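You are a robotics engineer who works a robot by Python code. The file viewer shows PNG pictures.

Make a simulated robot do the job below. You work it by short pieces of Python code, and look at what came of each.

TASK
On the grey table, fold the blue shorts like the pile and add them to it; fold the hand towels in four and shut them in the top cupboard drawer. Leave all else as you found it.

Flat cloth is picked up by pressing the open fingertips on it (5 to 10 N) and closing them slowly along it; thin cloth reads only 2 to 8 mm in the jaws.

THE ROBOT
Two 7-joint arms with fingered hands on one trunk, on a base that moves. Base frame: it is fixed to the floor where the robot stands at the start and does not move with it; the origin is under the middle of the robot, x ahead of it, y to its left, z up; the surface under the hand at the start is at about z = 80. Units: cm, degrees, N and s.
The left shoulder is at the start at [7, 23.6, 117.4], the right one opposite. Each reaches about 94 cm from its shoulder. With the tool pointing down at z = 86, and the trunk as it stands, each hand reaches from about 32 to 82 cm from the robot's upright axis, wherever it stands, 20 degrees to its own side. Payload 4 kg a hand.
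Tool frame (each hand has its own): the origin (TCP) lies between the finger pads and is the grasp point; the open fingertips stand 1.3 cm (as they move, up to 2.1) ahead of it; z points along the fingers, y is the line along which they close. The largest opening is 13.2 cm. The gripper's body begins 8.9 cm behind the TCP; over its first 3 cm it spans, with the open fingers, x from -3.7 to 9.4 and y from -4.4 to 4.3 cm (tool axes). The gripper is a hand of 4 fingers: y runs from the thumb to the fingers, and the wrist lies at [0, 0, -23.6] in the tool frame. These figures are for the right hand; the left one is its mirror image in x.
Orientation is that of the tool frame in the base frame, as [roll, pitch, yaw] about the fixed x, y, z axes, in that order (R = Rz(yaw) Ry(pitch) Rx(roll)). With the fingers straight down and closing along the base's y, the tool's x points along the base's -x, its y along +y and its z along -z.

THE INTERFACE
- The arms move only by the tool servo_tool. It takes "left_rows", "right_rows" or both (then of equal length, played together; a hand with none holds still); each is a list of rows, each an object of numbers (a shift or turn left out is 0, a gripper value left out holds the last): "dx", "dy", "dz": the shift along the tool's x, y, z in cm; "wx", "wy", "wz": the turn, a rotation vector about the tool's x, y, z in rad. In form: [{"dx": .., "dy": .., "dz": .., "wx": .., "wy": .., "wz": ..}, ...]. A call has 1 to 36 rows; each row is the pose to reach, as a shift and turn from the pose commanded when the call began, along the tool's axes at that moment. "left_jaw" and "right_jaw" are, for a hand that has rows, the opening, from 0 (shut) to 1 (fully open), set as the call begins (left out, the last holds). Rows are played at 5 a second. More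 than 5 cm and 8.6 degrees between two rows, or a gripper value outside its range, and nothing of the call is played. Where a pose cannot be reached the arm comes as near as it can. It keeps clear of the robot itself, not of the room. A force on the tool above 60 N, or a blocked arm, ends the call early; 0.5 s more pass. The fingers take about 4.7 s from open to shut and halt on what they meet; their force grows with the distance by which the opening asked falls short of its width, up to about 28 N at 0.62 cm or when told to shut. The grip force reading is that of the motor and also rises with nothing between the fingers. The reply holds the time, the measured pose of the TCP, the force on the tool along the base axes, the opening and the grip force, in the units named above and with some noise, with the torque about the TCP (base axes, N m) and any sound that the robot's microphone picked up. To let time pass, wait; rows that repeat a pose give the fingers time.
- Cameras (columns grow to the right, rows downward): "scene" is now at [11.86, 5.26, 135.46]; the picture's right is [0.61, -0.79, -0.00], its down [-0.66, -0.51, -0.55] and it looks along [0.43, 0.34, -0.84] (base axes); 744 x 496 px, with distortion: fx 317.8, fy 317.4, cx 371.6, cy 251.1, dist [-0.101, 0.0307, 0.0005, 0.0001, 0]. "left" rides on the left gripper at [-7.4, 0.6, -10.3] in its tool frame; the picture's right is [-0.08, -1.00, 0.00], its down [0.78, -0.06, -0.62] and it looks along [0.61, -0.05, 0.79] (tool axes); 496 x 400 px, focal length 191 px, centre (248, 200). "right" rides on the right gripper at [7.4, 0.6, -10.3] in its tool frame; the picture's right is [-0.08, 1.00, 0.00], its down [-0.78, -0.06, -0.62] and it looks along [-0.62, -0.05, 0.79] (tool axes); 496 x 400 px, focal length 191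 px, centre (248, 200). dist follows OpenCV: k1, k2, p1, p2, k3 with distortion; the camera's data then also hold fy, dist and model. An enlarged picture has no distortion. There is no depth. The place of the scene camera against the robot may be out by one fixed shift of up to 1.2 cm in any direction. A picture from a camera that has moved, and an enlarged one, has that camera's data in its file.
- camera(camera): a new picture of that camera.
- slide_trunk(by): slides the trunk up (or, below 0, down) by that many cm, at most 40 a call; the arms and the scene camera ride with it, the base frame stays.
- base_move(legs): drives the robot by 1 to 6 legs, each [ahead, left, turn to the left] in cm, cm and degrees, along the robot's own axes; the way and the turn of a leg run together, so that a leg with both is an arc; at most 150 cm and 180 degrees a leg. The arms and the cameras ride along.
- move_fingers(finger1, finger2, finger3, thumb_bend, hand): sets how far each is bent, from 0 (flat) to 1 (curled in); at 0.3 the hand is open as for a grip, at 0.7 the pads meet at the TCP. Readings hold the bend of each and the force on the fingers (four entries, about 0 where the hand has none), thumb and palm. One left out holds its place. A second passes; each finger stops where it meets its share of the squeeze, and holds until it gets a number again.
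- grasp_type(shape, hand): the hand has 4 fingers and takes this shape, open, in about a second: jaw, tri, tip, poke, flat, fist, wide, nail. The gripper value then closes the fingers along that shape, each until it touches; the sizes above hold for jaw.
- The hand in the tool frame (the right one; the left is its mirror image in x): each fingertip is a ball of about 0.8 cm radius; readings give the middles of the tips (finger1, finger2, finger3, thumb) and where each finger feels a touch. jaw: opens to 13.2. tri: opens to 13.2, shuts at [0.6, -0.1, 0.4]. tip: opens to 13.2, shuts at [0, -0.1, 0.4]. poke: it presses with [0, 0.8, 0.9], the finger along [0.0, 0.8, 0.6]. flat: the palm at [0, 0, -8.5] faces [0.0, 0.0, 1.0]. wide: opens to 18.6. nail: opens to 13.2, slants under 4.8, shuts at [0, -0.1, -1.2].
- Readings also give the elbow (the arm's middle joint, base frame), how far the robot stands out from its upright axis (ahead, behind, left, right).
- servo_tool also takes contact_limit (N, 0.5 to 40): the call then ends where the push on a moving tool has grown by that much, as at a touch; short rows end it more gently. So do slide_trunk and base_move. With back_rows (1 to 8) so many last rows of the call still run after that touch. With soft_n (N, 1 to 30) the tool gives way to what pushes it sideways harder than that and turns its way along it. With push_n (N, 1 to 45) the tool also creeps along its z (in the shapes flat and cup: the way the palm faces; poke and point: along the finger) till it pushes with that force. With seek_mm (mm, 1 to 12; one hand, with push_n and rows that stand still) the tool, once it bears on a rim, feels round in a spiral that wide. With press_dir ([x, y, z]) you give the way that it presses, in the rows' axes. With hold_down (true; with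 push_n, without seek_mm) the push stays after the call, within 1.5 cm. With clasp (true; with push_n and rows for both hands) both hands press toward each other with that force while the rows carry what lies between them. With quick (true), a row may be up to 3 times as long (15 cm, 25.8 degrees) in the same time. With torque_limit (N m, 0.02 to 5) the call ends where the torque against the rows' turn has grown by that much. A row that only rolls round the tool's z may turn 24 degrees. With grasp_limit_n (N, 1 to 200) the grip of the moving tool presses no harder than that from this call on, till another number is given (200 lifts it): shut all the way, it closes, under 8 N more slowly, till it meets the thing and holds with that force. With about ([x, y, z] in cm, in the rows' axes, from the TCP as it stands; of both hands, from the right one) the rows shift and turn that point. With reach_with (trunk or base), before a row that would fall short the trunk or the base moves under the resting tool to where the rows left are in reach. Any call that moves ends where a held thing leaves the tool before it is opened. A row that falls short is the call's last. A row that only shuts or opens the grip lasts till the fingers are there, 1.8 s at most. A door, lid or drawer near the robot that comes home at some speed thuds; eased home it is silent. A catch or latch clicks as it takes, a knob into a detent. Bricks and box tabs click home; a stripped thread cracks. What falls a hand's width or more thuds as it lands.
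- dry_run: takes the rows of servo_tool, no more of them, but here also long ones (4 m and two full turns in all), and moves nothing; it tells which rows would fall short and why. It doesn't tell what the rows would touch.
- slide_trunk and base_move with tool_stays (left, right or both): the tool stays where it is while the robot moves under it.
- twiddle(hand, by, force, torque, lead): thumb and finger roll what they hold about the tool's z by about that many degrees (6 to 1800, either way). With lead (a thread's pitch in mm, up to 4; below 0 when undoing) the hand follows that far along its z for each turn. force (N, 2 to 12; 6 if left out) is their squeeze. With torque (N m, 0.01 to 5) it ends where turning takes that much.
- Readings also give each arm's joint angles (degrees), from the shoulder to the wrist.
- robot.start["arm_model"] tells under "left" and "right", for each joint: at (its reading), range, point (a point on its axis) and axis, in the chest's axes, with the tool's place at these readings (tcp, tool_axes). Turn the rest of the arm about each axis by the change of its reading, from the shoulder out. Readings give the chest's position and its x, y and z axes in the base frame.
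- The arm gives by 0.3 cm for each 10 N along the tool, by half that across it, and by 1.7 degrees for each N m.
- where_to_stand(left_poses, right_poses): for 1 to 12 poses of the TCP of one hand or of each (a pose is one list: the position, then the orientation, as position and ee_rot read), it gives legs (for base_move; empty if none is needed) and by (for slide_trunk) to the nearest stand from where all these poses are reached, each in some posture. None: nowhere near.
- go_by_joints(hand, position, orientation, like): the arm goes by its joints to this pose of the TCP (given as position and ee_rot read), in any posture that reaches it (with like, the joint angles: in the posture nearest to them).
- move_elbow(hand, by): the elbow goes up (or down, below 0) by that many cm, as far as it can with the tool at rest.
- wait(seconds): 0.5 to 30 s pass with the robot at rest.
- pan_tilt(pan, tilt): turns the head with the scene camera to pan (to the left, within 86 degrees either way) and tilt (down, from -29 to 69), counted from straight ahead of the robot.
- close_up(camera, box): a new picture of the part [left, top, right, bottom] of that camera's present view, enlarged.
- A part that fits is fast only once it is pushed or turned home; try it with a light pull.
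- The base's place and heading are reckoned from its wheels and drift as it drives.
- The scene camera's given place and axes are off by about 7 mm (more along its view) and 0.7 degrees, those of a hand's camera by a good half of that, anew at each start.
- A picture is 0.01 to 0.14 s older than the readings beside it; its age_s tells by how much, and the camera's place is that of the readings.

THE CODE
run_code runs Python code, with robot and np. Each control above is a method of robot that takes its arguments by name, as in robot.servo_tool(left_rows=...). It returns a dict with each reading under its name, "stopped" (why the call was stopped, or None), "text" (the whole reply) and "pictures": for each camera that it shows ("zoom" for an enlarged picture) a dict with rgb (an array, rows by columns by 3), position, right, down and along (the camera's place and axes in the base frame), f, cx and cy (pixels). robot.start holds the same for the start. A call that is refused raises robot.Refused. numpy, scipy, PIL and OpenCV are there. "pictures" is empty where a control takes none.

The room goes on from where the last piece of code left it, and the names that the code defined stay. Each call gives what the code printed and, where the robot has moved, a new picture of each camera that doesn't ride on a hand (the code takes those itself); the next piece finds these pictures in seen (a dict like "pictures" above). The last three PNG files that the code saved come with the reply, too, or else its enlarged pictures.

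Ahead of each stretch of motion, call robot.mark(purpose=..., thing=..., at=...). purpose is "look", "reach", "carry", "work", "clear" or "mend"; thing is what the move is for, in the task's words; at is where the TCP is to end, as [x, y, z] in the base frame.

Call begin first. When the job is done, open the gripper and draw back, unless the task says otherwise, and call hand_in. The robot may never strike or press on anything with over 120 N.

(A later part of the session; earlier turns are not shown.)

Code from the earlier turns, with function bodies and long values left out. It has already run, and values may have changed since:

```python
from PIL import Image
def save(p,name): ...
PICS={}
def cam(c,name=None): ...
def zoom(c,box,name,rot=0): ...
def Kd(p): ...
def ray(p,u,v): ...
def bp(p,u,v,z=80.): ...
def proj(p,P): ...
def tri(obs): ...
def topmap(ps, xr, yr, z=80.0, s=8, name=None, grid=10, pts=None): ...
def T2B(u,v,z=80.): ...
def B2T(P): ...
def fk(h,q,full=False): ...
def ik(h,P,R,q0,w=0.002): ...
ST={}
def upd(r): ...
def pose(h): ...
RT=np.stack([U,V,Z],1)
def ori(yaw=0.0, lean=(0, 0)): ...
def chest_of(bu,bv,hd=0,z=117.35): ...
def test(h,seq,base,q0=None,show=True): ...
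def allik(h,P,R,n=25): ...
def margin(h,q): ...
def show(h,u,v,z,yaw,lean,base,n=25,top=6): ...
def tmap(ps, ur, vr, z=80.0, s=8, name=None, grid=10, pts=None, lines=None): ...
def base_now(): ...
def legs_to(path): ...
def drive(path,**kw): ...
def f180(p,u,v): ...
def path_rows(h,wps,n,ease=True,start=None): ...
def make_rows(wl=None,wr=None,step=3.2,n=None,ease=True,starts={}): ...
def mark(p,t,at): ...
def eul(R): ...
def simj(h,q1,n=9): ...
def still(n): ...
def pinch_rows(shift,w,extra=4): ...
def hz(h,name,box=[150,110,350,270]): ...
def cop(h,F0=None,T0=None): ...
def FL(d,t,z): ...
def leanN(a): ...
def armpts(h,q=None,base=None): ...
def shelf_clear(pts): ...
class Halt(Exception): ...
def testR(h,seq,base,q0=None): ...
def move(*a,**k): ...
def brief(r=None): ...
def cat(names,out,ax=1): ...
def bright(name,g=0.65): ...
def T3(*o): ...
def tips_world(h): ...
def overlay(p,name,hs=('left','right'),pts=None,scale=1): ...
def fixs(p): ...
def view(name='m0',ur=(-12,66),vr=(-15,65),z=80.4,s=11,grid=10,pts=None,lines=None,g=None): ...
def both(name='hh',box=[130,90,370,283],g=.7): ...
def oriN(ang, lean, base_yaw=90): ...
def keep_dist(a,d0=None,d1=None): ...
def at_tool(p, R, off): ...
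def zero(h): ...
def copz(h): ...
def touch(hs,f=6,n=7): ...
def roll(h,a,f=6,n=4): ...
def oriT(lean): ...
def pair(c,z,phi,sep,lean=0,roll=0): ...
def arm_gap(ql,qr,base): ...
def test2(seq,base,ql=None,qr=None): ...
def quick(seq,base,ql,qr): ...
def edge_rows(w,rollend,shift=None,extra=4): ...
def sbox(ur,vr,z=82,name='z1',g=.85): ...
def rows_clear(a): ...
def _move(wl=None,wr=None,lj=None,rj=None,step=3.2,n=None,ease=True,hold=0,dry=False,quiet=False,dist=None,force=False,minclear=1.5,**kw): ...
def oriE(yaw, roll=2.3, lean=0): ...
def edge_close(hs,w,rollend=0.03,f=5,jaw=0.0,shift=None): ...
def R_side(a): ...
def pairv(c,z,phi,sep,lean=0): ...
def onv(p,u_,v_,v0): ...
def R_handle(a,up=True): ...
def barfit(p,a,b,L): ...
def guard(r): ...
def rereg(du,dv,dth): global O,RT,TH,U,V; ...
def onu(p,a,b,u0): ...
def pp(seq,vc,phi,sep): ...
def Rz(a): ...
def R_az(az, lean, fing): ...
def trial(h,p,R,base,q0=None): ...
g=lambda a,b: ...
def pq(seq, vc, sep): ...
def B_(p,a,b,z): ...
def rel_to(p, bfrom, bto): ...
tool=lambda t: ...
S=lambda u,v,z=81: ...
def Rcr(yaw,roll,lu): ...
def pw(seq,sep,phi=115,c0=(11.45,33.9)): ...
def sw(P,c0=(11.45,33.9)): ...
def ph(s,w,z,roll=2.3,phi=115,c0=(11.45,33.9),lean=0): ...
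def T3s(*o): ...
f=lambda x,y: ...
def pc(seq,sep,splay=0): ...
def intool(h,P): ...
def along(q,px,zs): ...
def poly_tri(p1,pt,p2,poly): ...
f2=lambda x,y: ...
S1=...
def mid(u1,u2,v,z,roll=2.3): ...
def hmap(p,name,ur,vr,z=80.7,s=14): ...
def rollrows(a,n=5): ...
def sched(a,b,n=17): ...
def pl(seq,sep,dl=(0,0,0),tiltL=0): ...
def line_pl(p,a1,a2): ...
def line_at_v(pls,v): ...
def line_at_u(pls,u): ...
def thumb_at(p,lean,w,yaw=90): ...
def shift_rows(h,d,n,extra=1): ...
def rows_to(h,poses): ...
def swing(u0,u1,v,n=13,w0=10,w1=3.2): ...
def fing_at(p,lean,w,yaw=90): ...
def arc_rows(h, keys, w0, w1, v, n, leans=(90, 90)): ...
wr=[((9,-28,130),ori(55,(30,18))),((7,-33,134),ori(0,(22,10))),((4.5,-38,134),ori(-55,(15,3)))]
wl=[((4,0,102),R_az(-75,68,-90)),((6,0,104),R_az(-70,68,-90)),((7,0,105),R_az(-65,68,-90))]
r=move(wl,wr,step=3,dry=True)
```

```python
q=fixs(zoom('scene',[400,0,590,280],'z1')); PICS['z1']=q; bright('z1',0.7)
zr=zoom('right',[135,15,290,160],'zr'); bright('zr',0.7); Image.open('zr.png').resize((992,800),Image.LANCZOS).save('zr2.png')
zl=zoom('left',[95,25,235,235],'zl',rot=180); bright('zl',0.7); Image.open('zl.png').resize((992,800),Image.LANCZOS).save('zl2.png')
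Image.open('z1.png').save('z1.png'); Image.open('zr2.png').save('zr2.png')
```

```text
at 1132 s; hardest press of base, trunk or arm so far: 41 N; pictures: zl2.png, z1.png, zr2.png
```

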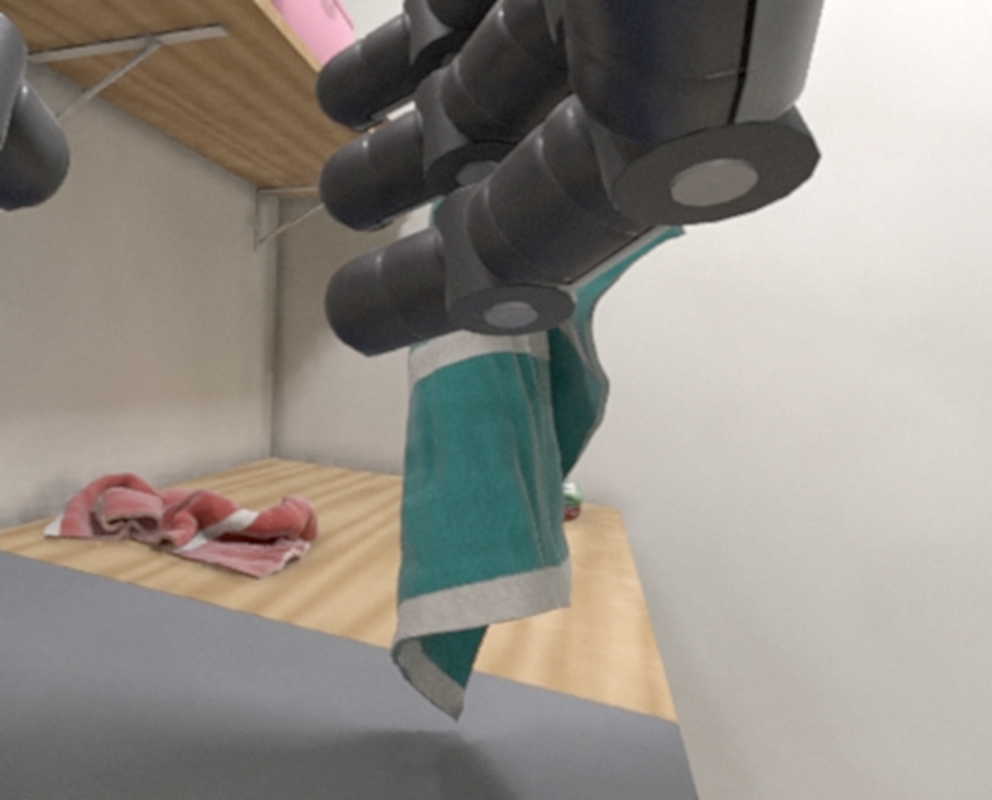

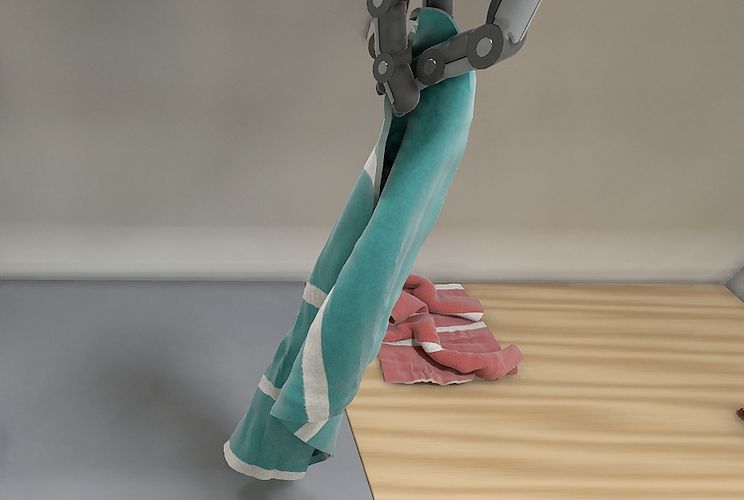

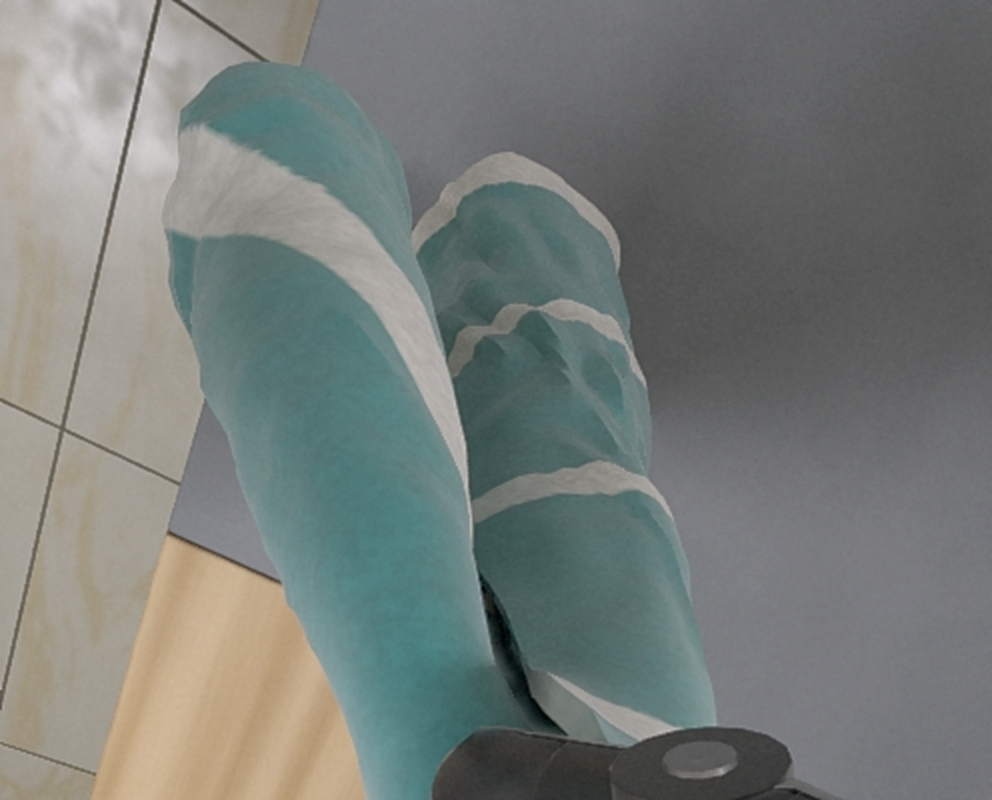

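```python
mark('mend','teal hand towel',(2,29,113))
wr=[((21,38,134),ori(-35,(22,8))),((18,37,124),ori(-28,(25,12))),((10,33,117),ori(-25,(25,12))),((2,29,113),ori(-25,(25,12)))]
wl=[((4,60,105),R_az(-70,68,-90)),((2,58,103),R_az(-78,68,-90)),((1,56,101),R_az(-85,68,-90)),((1,53,100),R_az(-88,68,-90))]
r=move(wl,wr,step=2.8,dry=True)
if 'fall short' not in r['text']:
    move(wl,wr,step=2.8)
    a=cam('left','l0'); Image.fromarray(np.rot90(a['rgb'],2)).resize((992,800),Image.LANCZOS).save('l0.png'); bright('l0',0.7)
    b=cam('right','r0'); bright('r0',0.75)
    q=sbox((-8,36),(15,52),z=96,g=0.75)
```

```text
dry 23 shelf 6.2 ['every row is in reach']
t 1136.6 base [-47.1  35.8  -0.8] chest z 126.6
  left [  1.   52.9 100.1] z [ 0.03 -0.93 -0.37] y [-1.   -0.04  0.  ] w 4.42 gf 0.0 F [ 1.   0.8 -0.7] q [  94   74 -119  109  -16   44  -35] shelf 35
  right [  1.9  28.9 113. ] z [ 0.42  0.2  -0.88] y [0.34 0.87 0.36] w 0.0 gf 28.1 F [-0.4 -0.5 -0.2] q [ 140   30 -118  130  -54    6  124] shelf 31
at 1140 s; hardest press of base, trunk or arm so far: 41 N; pictures: scene, l0.png, r0.png, z1.png
```

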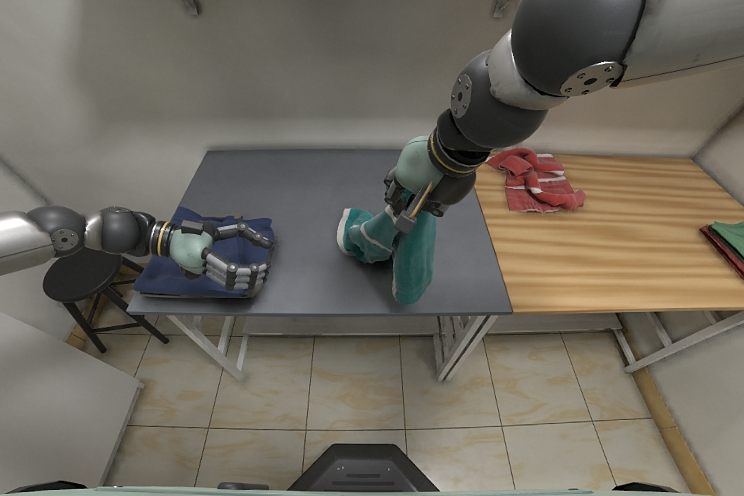

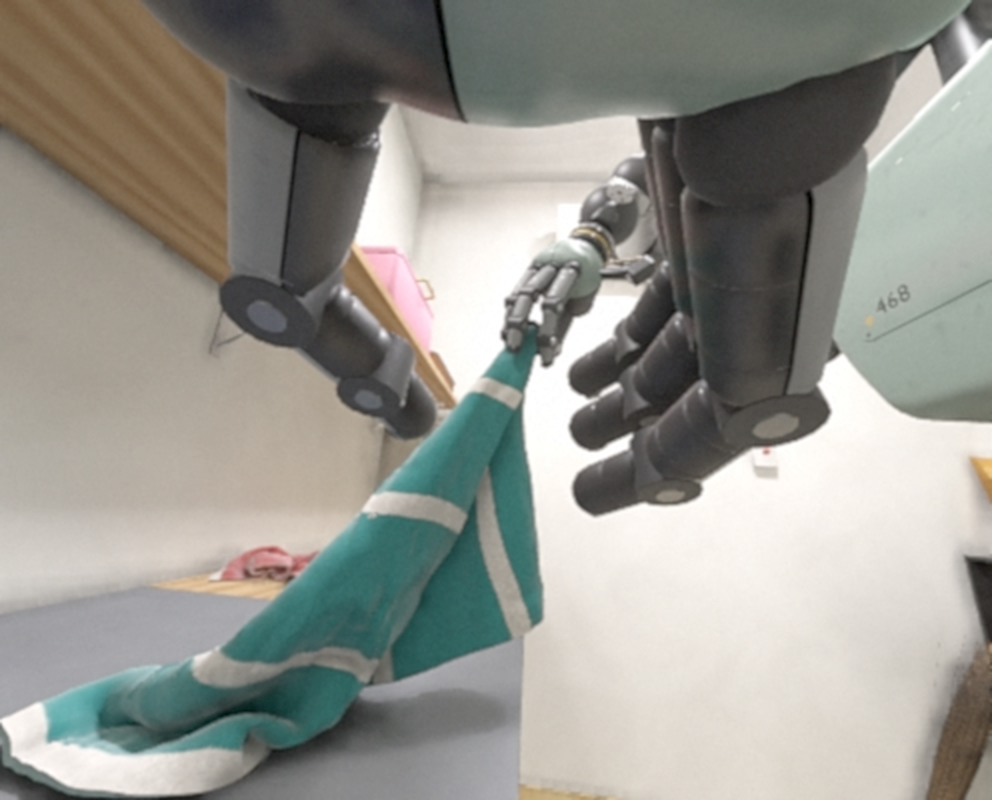

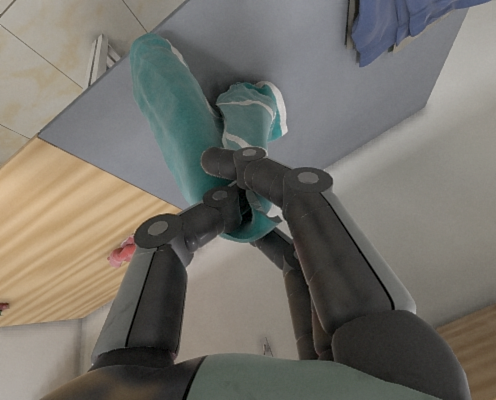

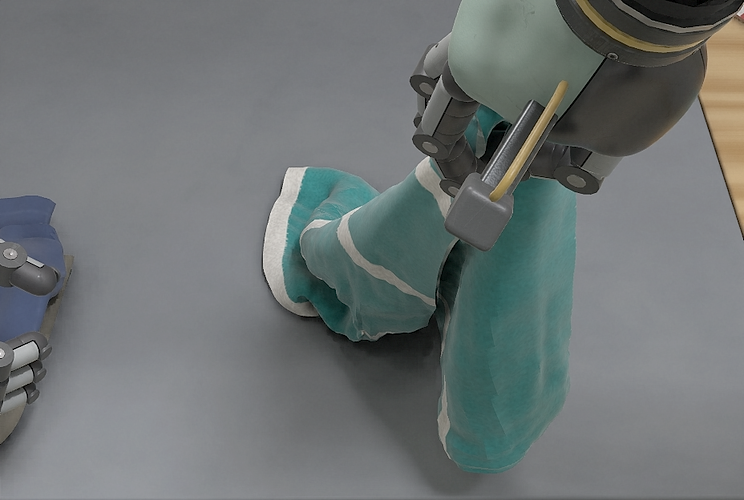

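```python
q=fixs(zoom('scene',[375,205,465,315],'z1')); PICS['z1']=q; bright('z1',0.65)
zr=zoom('right',[110,20,260,210],'zr'); bright('zr',0.65); Image.open('zr.png').resize((992,800),Image.LANCZOS).save('zr2.png')
zl=zoom('left',[205,45,335,200],'zl',rot=180); bright('zl',0.6); Image.open('zl.png').resize((992,800),Image.LANCZOS).save('zl2.png')
Image.open('z1.png').save('z1.png'); Image.open('zr2.png').save('zr2.png')
```

```text
at 1140 s; hardest press of base, trunk or arm so far: 41 N; pictures: zl2.png, z1.png, zr2.png
```

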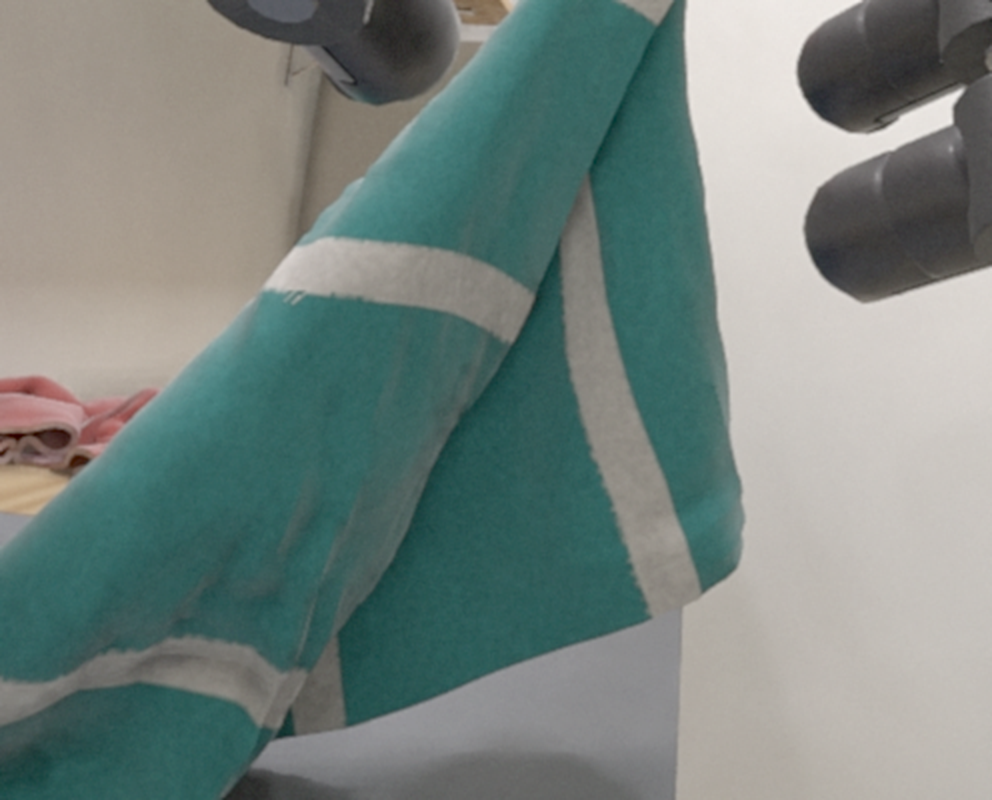

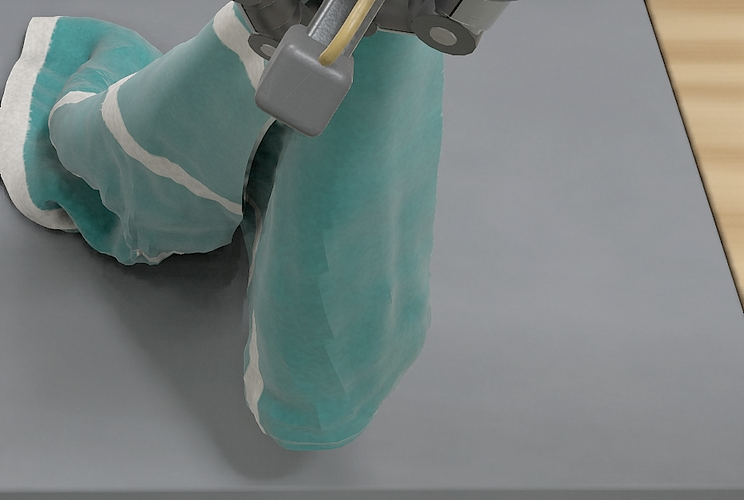

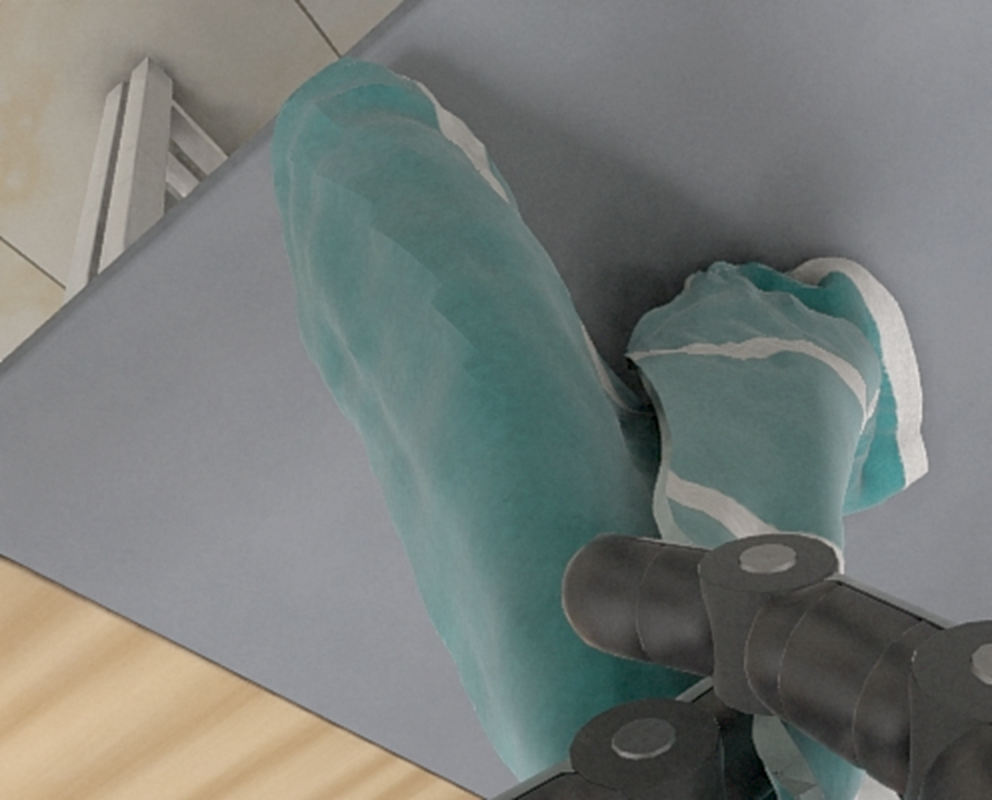

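```python
mark('mend','teal hand towel',(12,32,113))
for lean in [(-10,10),(-5,12),(0,12)]:
    wr=[((11,30,128),ori(-5,(15,15))),((13,16,134),ori(40,(3,18))),((13,8,133),ori(75,(lean[0]+3,lean[1]+3))),((13,12,124),ori(90,lean)),((12.5,22,117),ori(90,lean)),((12,32,113),ori(90,lean))]
    wl=[((3,54,100),R_az(-88,68,-90))]*5+[((9,54,99),R_az(-90,68,-90))]
    wl=[((1+8*(i+1)/6,53+0.3*i,100-0.15*i),R_az(-88-0.4*i,68,-90)) for i in range(6)]
    r=move(wl,wr,step=3,dry=True)
    if 'fall short' not in r['text']: break
if 'fall short' not in r['text']:
    move(wl,wr,step=3)
    a=cam('left','l0'); Image.fromarray(np.rot90(a['rgb'],2)).resize((992,800),Image.LANCZOS).save('l0.png'); bright('l0',0.7)
    b=cam('right','r0'); bright('r0',0.75)
    q=sbox((0,30),(10,48),z=96,g=0.75)
```

```text
dry 34 shelf 10.3 ['right hand would fall short: row 16, 17, 18, 19, 20, 21, 22, 23, 24, 25, 26, 27 (row 16: joint 3, 5 at its end (1 is at the shoulder); short by 0.8 cm and 3.0 degrees; another posture of the arm reaches the last pose; with reach_with the robot looks for a place from which the rows are in reach)']
dry 34 shelf 11.6 ['right hand would fall short: row 16, 17, 18, 19, 20, 21, 22, 23, 24 (row 16: joint 3, 5 at its end (1 is at the shoulder); short by 0.9 cm and 2.0 degrees; another posture of the arm reaches the last pose; with reach_with the robot looks for a place from which the rows are in reach)']
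dry 34 shelf 13.1 ['right hand would fall short: row 17, 18, 19, 20, 21, 22, 23 (row 17: joint 3, 5 at its end (1 is at the shoulder); short by 1.7 cm and 5.0 degrees; another posture of the arm reaches the last pose; with reach_with the robot looks for a place from which the rows are in reach)']
at 1140 s; hardest press of base, trunk or arm so far: 41 N; pictures: scene
```

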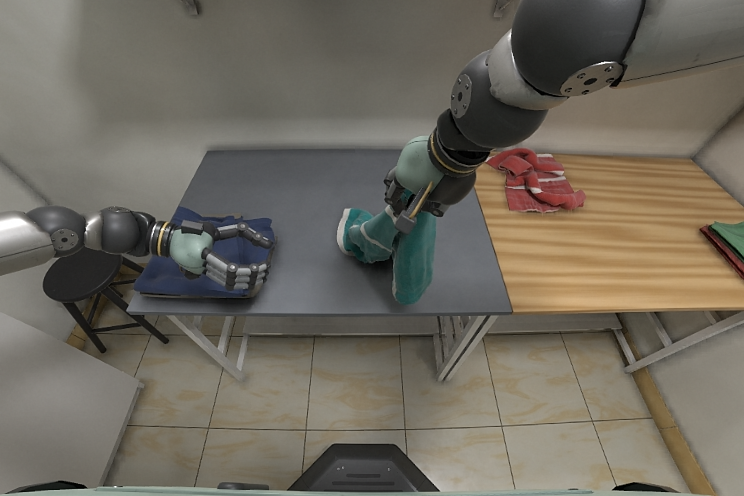

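```python
for (y1,l1) in [(55,(6,28)),(50,(10,30)),(45,(14,30))]:
    wr=[((11,30,127),ori(-5,(18,18))),((13,17,133),ori(30,(l1[0]+4,l1[1]-3))),((13,9,132),ori(y1,l1)),((13,13,123),ori(y1+12,(l1[0]-2,l1[1]-3))),((12.5,22,116.5),ori(78,(2,20))),((12,32,113),ori(86,(-2,15)))]
    r=move(wl,wr,step=3,dry=True)
    if 'fall short' not in r['text']: break
if 'fall short' not in r['text']:
    move(wl,wr,step=3)
    a=cam('left','l0'); Image.fromarray(np.rot90(a['rgb'],2)).resize((992,800),Image.LANCZOS).save('l0.png'); bright('l0',0.7)
    b=cam('right','r0'); bright('r0',0.75)
    q=sbox((0,30),(10,48),z=96,g=0.75)
```

```text
dry 29 shelf 13.5 ['every row is in reach']
t 1146.7 base [-47.1  35.8  -0.8] chest z 126.7
  left [ 9.  54.5 99.2] z [ 0.   -0.93 -0.38] y [-1.  0. -0.] w 4.42 gf 0.1 F [ 1.2  0.7 -0.6] q [  92   61 -119   89  -12   55  -33] shelf 28
  right [ 12.1  32.1 113. ] z [-0.03  0.26 -0.96] y [-1.    0.06  0.05] w 0.0 gf 27.7 F [-0.5 -0.7 -0.3] q [ 126   15 -121   81  -58   45  -13] shelf 14
at 1151 s; hardest press of base, trunk or arm so far: 41 N; pictures: scene, l0.png, r0.png, z1.png
```

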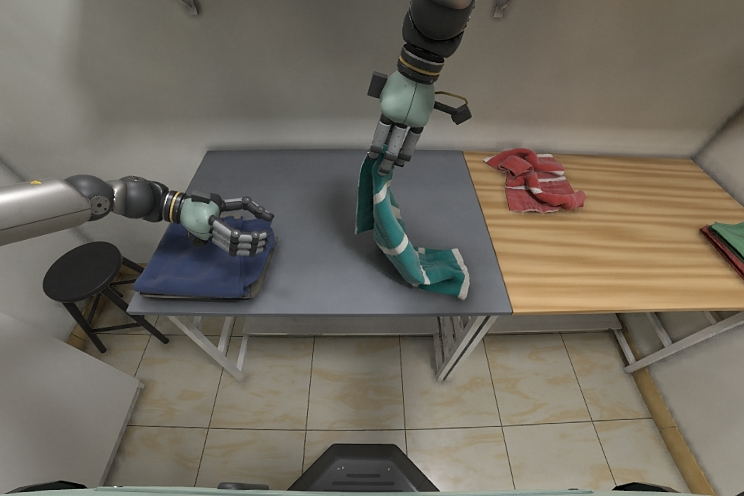

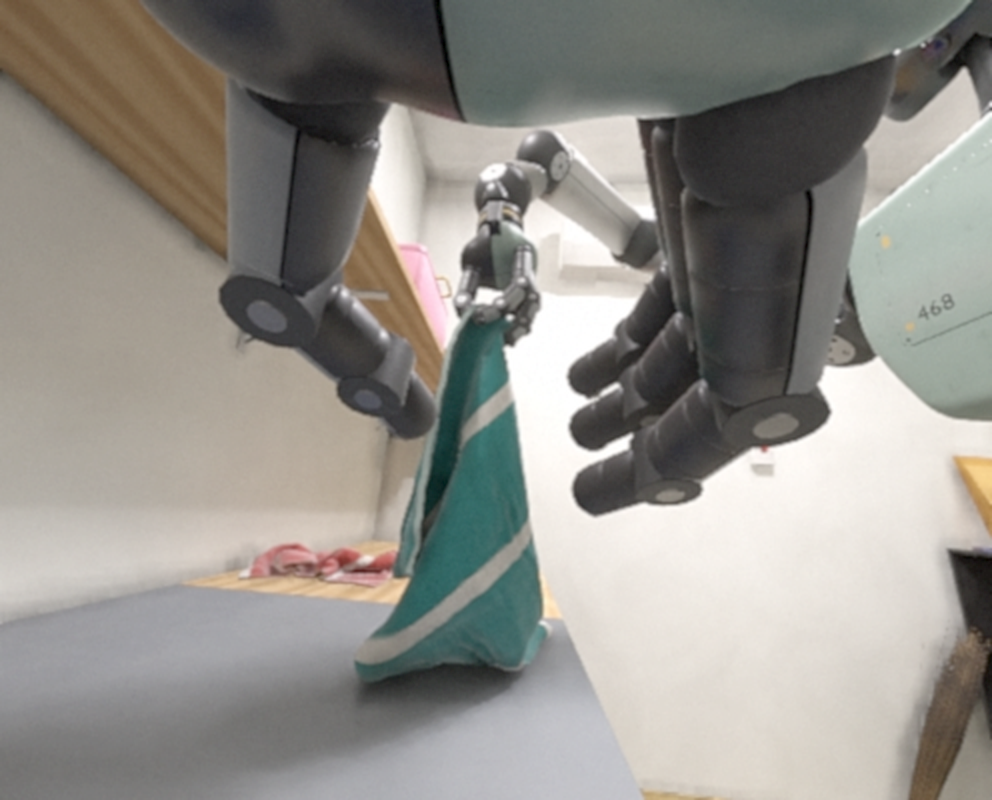

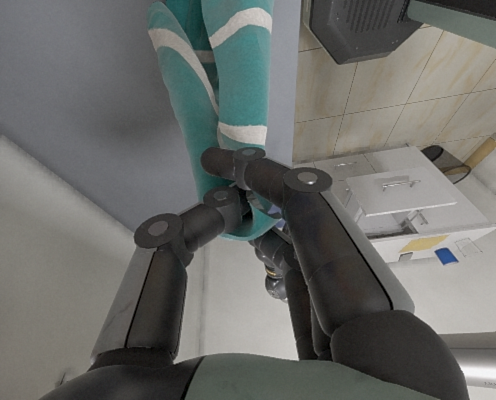

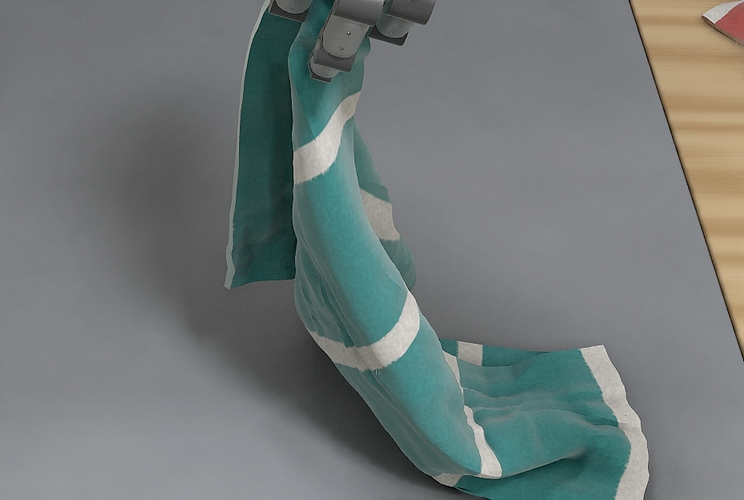

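```python
q=PICS['z1']; a=PICS['l0']
zl=zoom('left',[235,80,335,190],'zl',rot=180); bright('zl',0.6); Image.open('zl.png').resize((992,800),Image.LANCZOS).save('zl2.png')
print('A1',T3((a,*f2(412,574)),(q,227,288)))
rimS=[(227,288),(232,215),(238,130),(247,50),(268,0)]
for pt in [(416,545),(420,505),(427,450)]: print('short',poly_tri(a,f2(*pt),q,rimS))
print('low',poly_tri(a,f2(395,575),q,[(227,288),(260,281),(295,278)]))
foldS=[(290,60),(294,170),(296,260),(297,310),(315,340)]
for pt in [(462,445),(440,520),(410,590),(365,655)]: print('fold',poly_tri(a,f2(*pt),q,foldS))
```

```text
A1 (array([14.8, 36.9, 91. ]), array([0.1, 0.1]))
short (array([14.9, 36.8, 93. ]), 0.03, array([229., 264.]))
short (array([15. , 36.6, 95.8]), 0.04, array([231., 230.]))
short (array([ 15.1,  36.2, 100.1]), 0.03, array([235., 176.]))
low (array([16.9, 32.7, 89.9]), 0.4, array([295., 278.]))
fold (array([ 12.7,  32.9, 101.2]), 0.04, array([294., 189.]))
fold (array([14. , 32.7, 94.7]), 0.05, array([296., 252.]))
fold (array([15.9, 32.5, 89.1]), 0.03, array([297., 291.]))
fold (array([18.9, 32.4, 84.1]), 0.03, array([297., 306.]))
at 1151 s; hardest press of base, trunk or arm so far: 41 N; pictures: zl.png, zl2.png
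```

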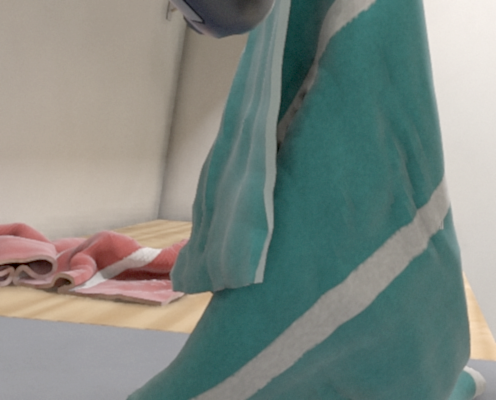

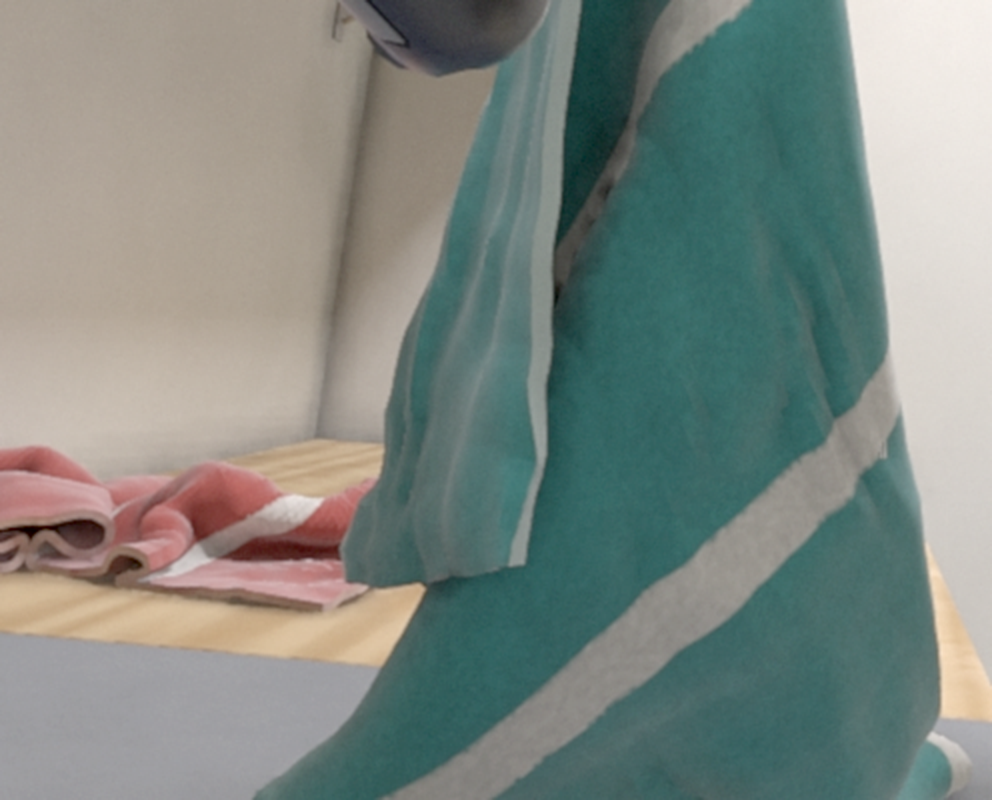

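```python
print('A1',T3((zl,*g(259,282)),(q,227,288)))
for pt in [(270,222),(272,150),(277,60)]: print('short',poly_tri(zl,g(*pt),q,rimS))
for pt in [(235,287),(212,291)]: print('low',poly_tri(zl,g(*pt),q,[(227,288),(260,281),(295,278)]))
```

```text
A1 (array([14.1, 36.9, 91.3]), array([0.2, 0.2]))
short (array([13.7, 36.8, 93.4]), 0.02, array([228., 273.]))
short (array([14. , 36.6, 96.2]), 0.03, array([231., 236.]))
short (array([ 14.3,  36.3, 100. ]), 0.02, array([234., 187.]))
low (array([14.9, 36.7, 90.8]), 0.0, array([231., 287.]))
low (array([16.6, 32.6, 89.8]), 0.13, array([295., 278.]))
at 1151 s; hardest press of base, trunk or arm so far: 41 N; pictures: none, as the robot has not moved
```

```python
Rg=R_az(-76,74,-90); zt=RT.T@Rg[:,2]; T=np.array([14.6,34.55,93.5])
mark('reach','teal hand towel',tuple(T))
wl=[(tuple(T-7*zt),Rg),(tuple(T-3.5*zt),Rg),(tuple(T),Rg)]
move(wl,None,step=2.0,lj=0.27)
zl=zoom('left',[150,90,350,251],'zl',rot=180); bright('zl',0.65)
q=sbox((6,22),(26,44),z=94,g=0.7)
```

```text
t 1154.1 base [-47.1  35.8  -0.8] chest z 126.7
  left [14.5 34.5 93.6] z [ 0.23 -0.93 -0.28] y [-0.97 -0.24  0.  ] w 3.5 gf 0.1 F [ 0.8  1.4 -0.5] q [  72   42 -107   88    5   25  -22] shelf 34
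  right [ 12.1  32.  113. ] z [-0.03  0.26 -0.96] y [-1.    0.06  0.05] w 0.0 gf 28.2 F [-0.4 -0.8 -0.1] q [ 126   15 -121   82  -58   45  -13] shelf 14
at 1155 s; hardest press of base, trunk or arm so far: 41 N; pictures: scene, zl.png, z1.png
```

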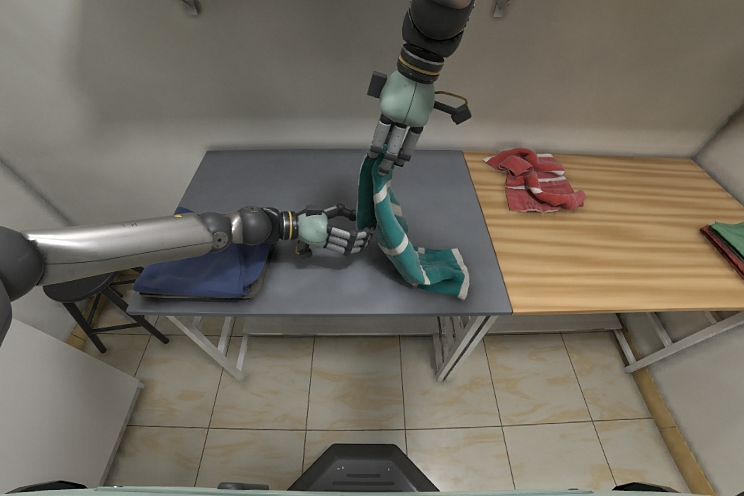

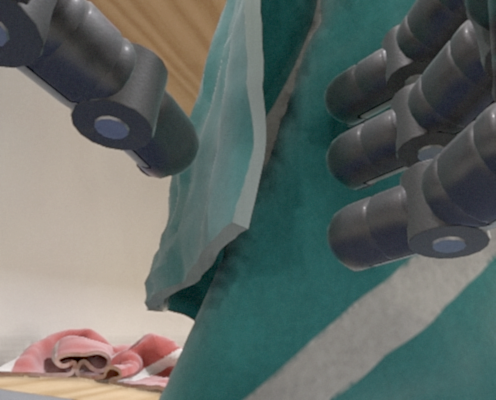

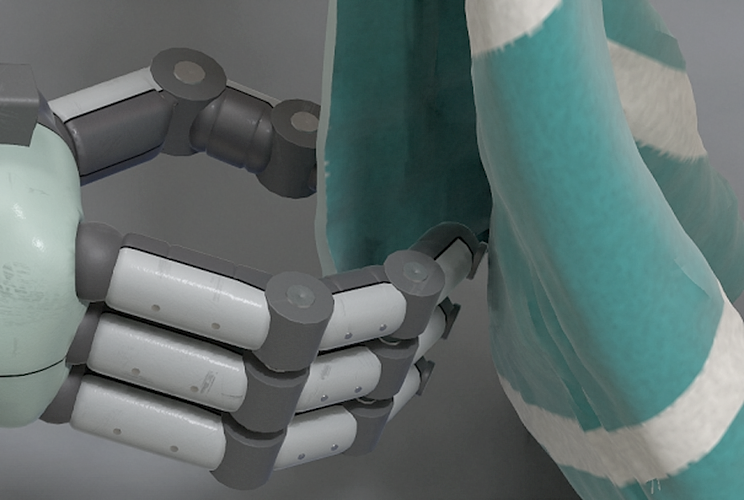

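```python
r=guard(upd(robot.servo_tool(left_rows=still(7),left_jaw=0.0))); print(ST['left_fingertips'],ST['left_gripper_force'])
mark('work','teal hand towel',(6,35.5,128))
Rs=ori(90,(52,0))
wl=[((13.5,40,100),R_az(-78,66,-90)),((11,44.5,110),R_az(-70,52,-90)),((8,46,120),ori(90,(40,-22))),((5,46.1,129.5),Rs)]
wr=[((11.5,30,116),ori(87,(10,14))),((10,27,120),ori(88,(25,10))),((8,25.5,123),ori(90,(40,5))),((6,24.9,126.8),Rs)]
r=move(wl,wr,step=3,dry=True)
if 'fall short' not in r['text']:
    move(wl,wr,step=3)
    both(); s=fixs(cam('scene','s0'))
```

```text
[[-2.3, -1.03, -0.22], [-0.01, 1.07, 0.83], [2.37, -0.93, -0.02], [0.02, -0.38, 0.07]] 27.6
dry 22 shelf 14.0 ['every row is in reach']
t 1163.8 base [-47.1  35.8  -0.8] chest z 126.7
  left [  5.   46.  129.5] z [ 0.79 -0.   -0.61] y [-0.61  0.   -0.79] w 0.0 gf 27.8 F [-0.8 -2.2 -1.2] q [ 154   29 -107  131  -75    0   10] shelf 23
  right [  6.   24.9 126.9] z [ 0.79  0.   -0.62] y [-0.62  0.   -0.79] w 0.0 gf 28.1 F [-0.4  2.9  0.8] q [ 155   26 -114  131  -68   -4   12] shelf 22
at 1167 s; hardest press of base, trunk or arm so far: 41 N; pictures: scene, hh.png, s0.png
```

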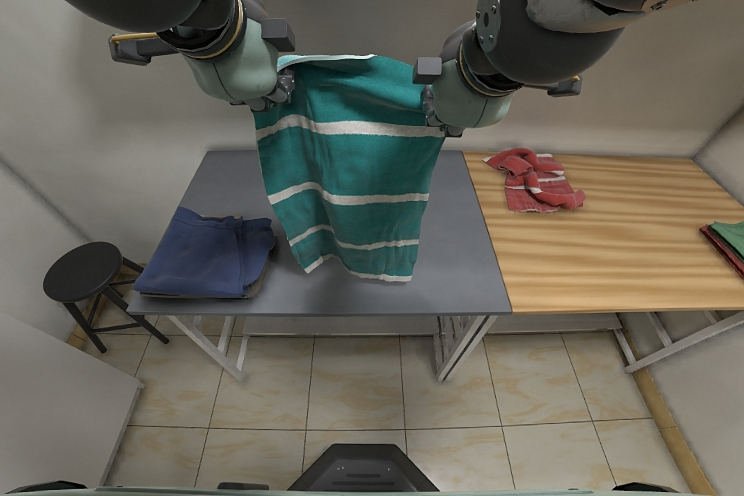

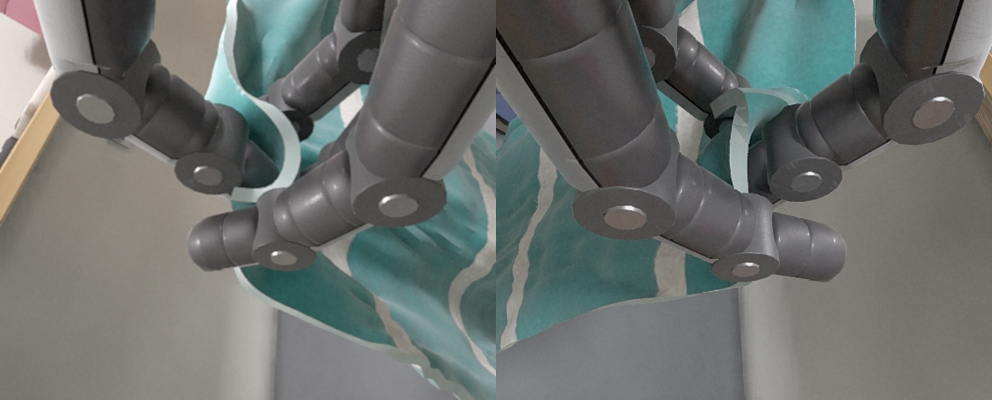

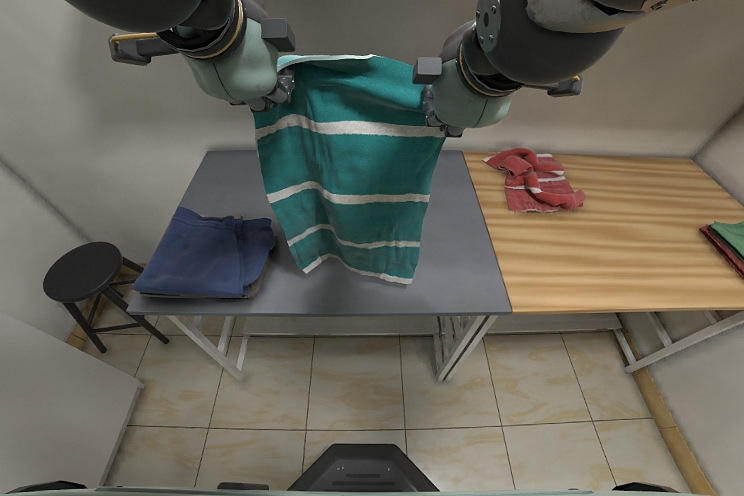

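```python
mark('work','teal hand towel',(32.3,35.5,101))
S2=[(u+0.8,z-2.6,l,-0.8,2.6) for (u,z,l,_,_) in S1]
W=pq(S2,35.5,21.3)
r=move(**W,step=2.6,dry=True)
if 'fall short' not in r['text']:
    move(**W,step=2.6)
    view('m0',ur=(-6,42),vr=(12,60),z=80.4,s=15,grid=5,g=0.85)
```

```text
dry 29 shelf 11.6 ['every row is in reach']
t 1175.2 base [-47.1  35.8  -0.8] chest z 126.7
  left [ 32.4  46.  102.3] z [ 0.62  0.   -0.79] y [-0.79  0.   -0.62] w 0.0 gf 28.0 F [-0.8 -2.2 -0.9] q [ 109   14 -124   73  -49   -8  -28] shelf 12
  right [33.1 25.  99.6] z [ 0.61 -0.   -0.79] y [-0.79 -0.01 -0.61] w 0.0 gf 27.8 F [-0.7  2.4  0.7] q [ 105   11 -124   68  -47   -8  -31] shelf 13
at 1176 s; hardest press of base, trunk or arm so far: 41 N; pictures: scene, m0.png
```

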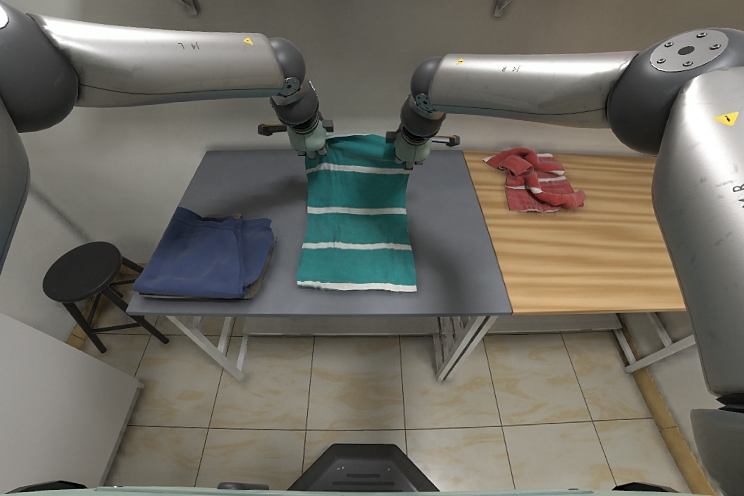

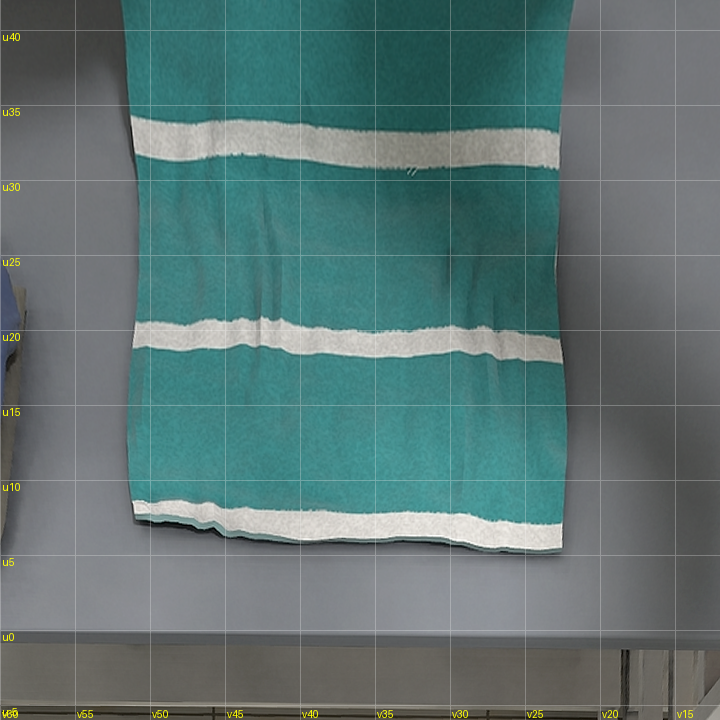

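```python
mark('work','teal hand towel',(12.5,35.8,83.7))
Rl=ori(90,(35,0))
wl=[((21.5,46.2,93.6),ori(90,(36,0))),((10.8,46.4,83.7),Rl)]; wr=[((23.6,25.3,92),ori(90,(36,0))),((14.2,25.5,83.7),Rl)]
move(wl,wr,step=2.2)
view('m0',ur=(-6,42),vr=(12,60),z=80.8,s=15,grid=5,g=0.85); both(box=[110,70,390,296])
```

```text
t 1180.4 base [-47.1  35.8  -0.8] chest z 126.7
  left [10.7 46.5 83.6] z [ 0.57 -0.   -0.82] y [-0.82 -0.01 -0.57] w 0.0 gf 28.2 F [-0.7 -1.1 -0.3] q [  92   25 -124  108  -51  -42  -11] shelf 32
  right [14.3 25.6 83.7] z [ 0.57  0.   -0.82] y [-0.82 -0.   -0.57] w 0.0 gf 28.2 F [-0.8  0.9  0.5] q [  93   20 -125  100  -47  -37  -16] shelf 31
at 1180 s; hardest press of base, trunk or arm so far: 41 N; pictures: scene, m0.png, hh.png
```

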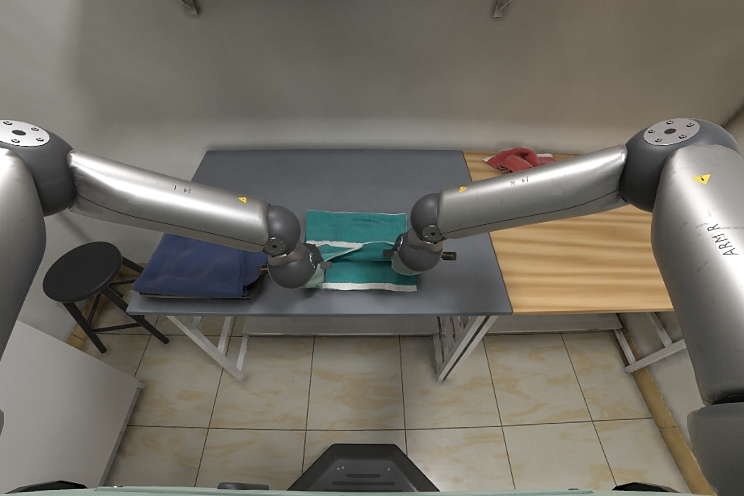

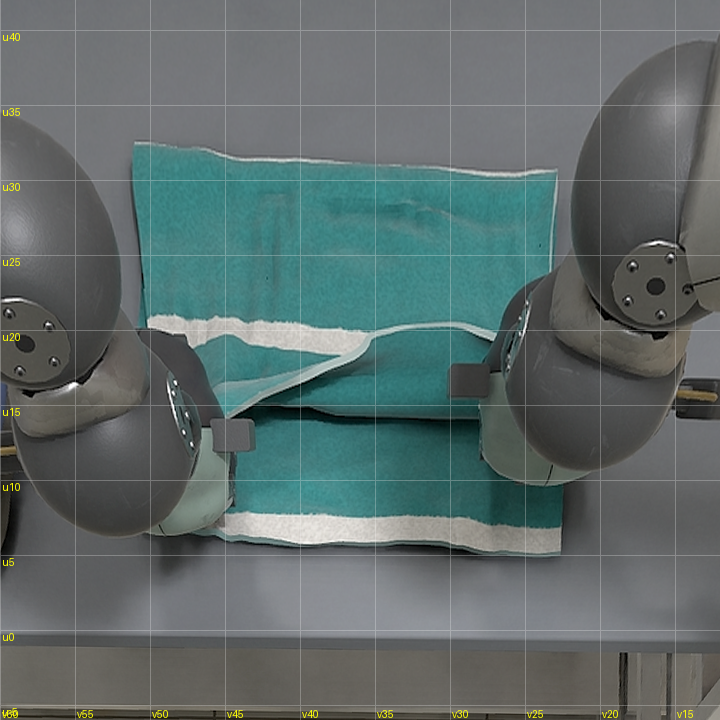

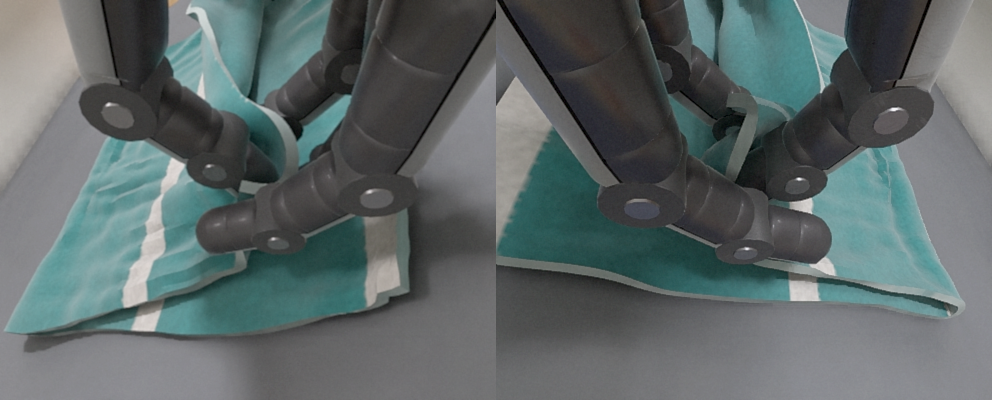

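```python
mark('clear','teal hand towel',(0,35.8,90))
r=upd(robot.servo_tool(left_rows=shift_rows('left',(0.6,0,0.2),3,0),right_rows=shift_rows('right',(0.8,0,0.2),3,0),left_jaw=0.3,right_jaw=0.3))
wl=[((7,46.4,84.6),Rl),((1.5,46.5,85.6),Rl),((-2,47.5,95),ori(100,(20,0)))]
wr=[((9,25.5,84.6),Rl),((2.5,25.3,85.2),Rl),((0,22,95),ori(100,(20,0)))]
move(wl,wr,step=2.0)
b=cam('right','r0'); zr=zoom('right',[80,80,270,270],'zr',rot=180); bright('zr',0.75)
view('m0',ur=(-6,42),vr=(12,60),z=80.8,s=15,grid=5,g=0.85)
```

```text
t 1185.5 base [-47.1  35.8  -0.8] chest z 126.6
  left [-2.  47.5 95. ] z [ 0.34  0.   -0.94] y [-0.92 -0.17 -0.34] w 4.03 gf 0.2 F [-1.1  0.3 -0.4] q [ 109   29 -114  133  -72  -18   22] shelf 34
  right [-0.1 22.1 94.9] z [ 0.35  0.   -0.94] y [-0.92 -0.17 -0.34] w 3.89 gf 0.0 F [-0.4 -0.4 -0.1] q [ 109   31 -116  130  -69  -18   -5] shelf 35
at 1186 s; hardest press of base, trunk or arm so far: 41 N; pictures: scene, r0.png, zr.png, m0.png
```

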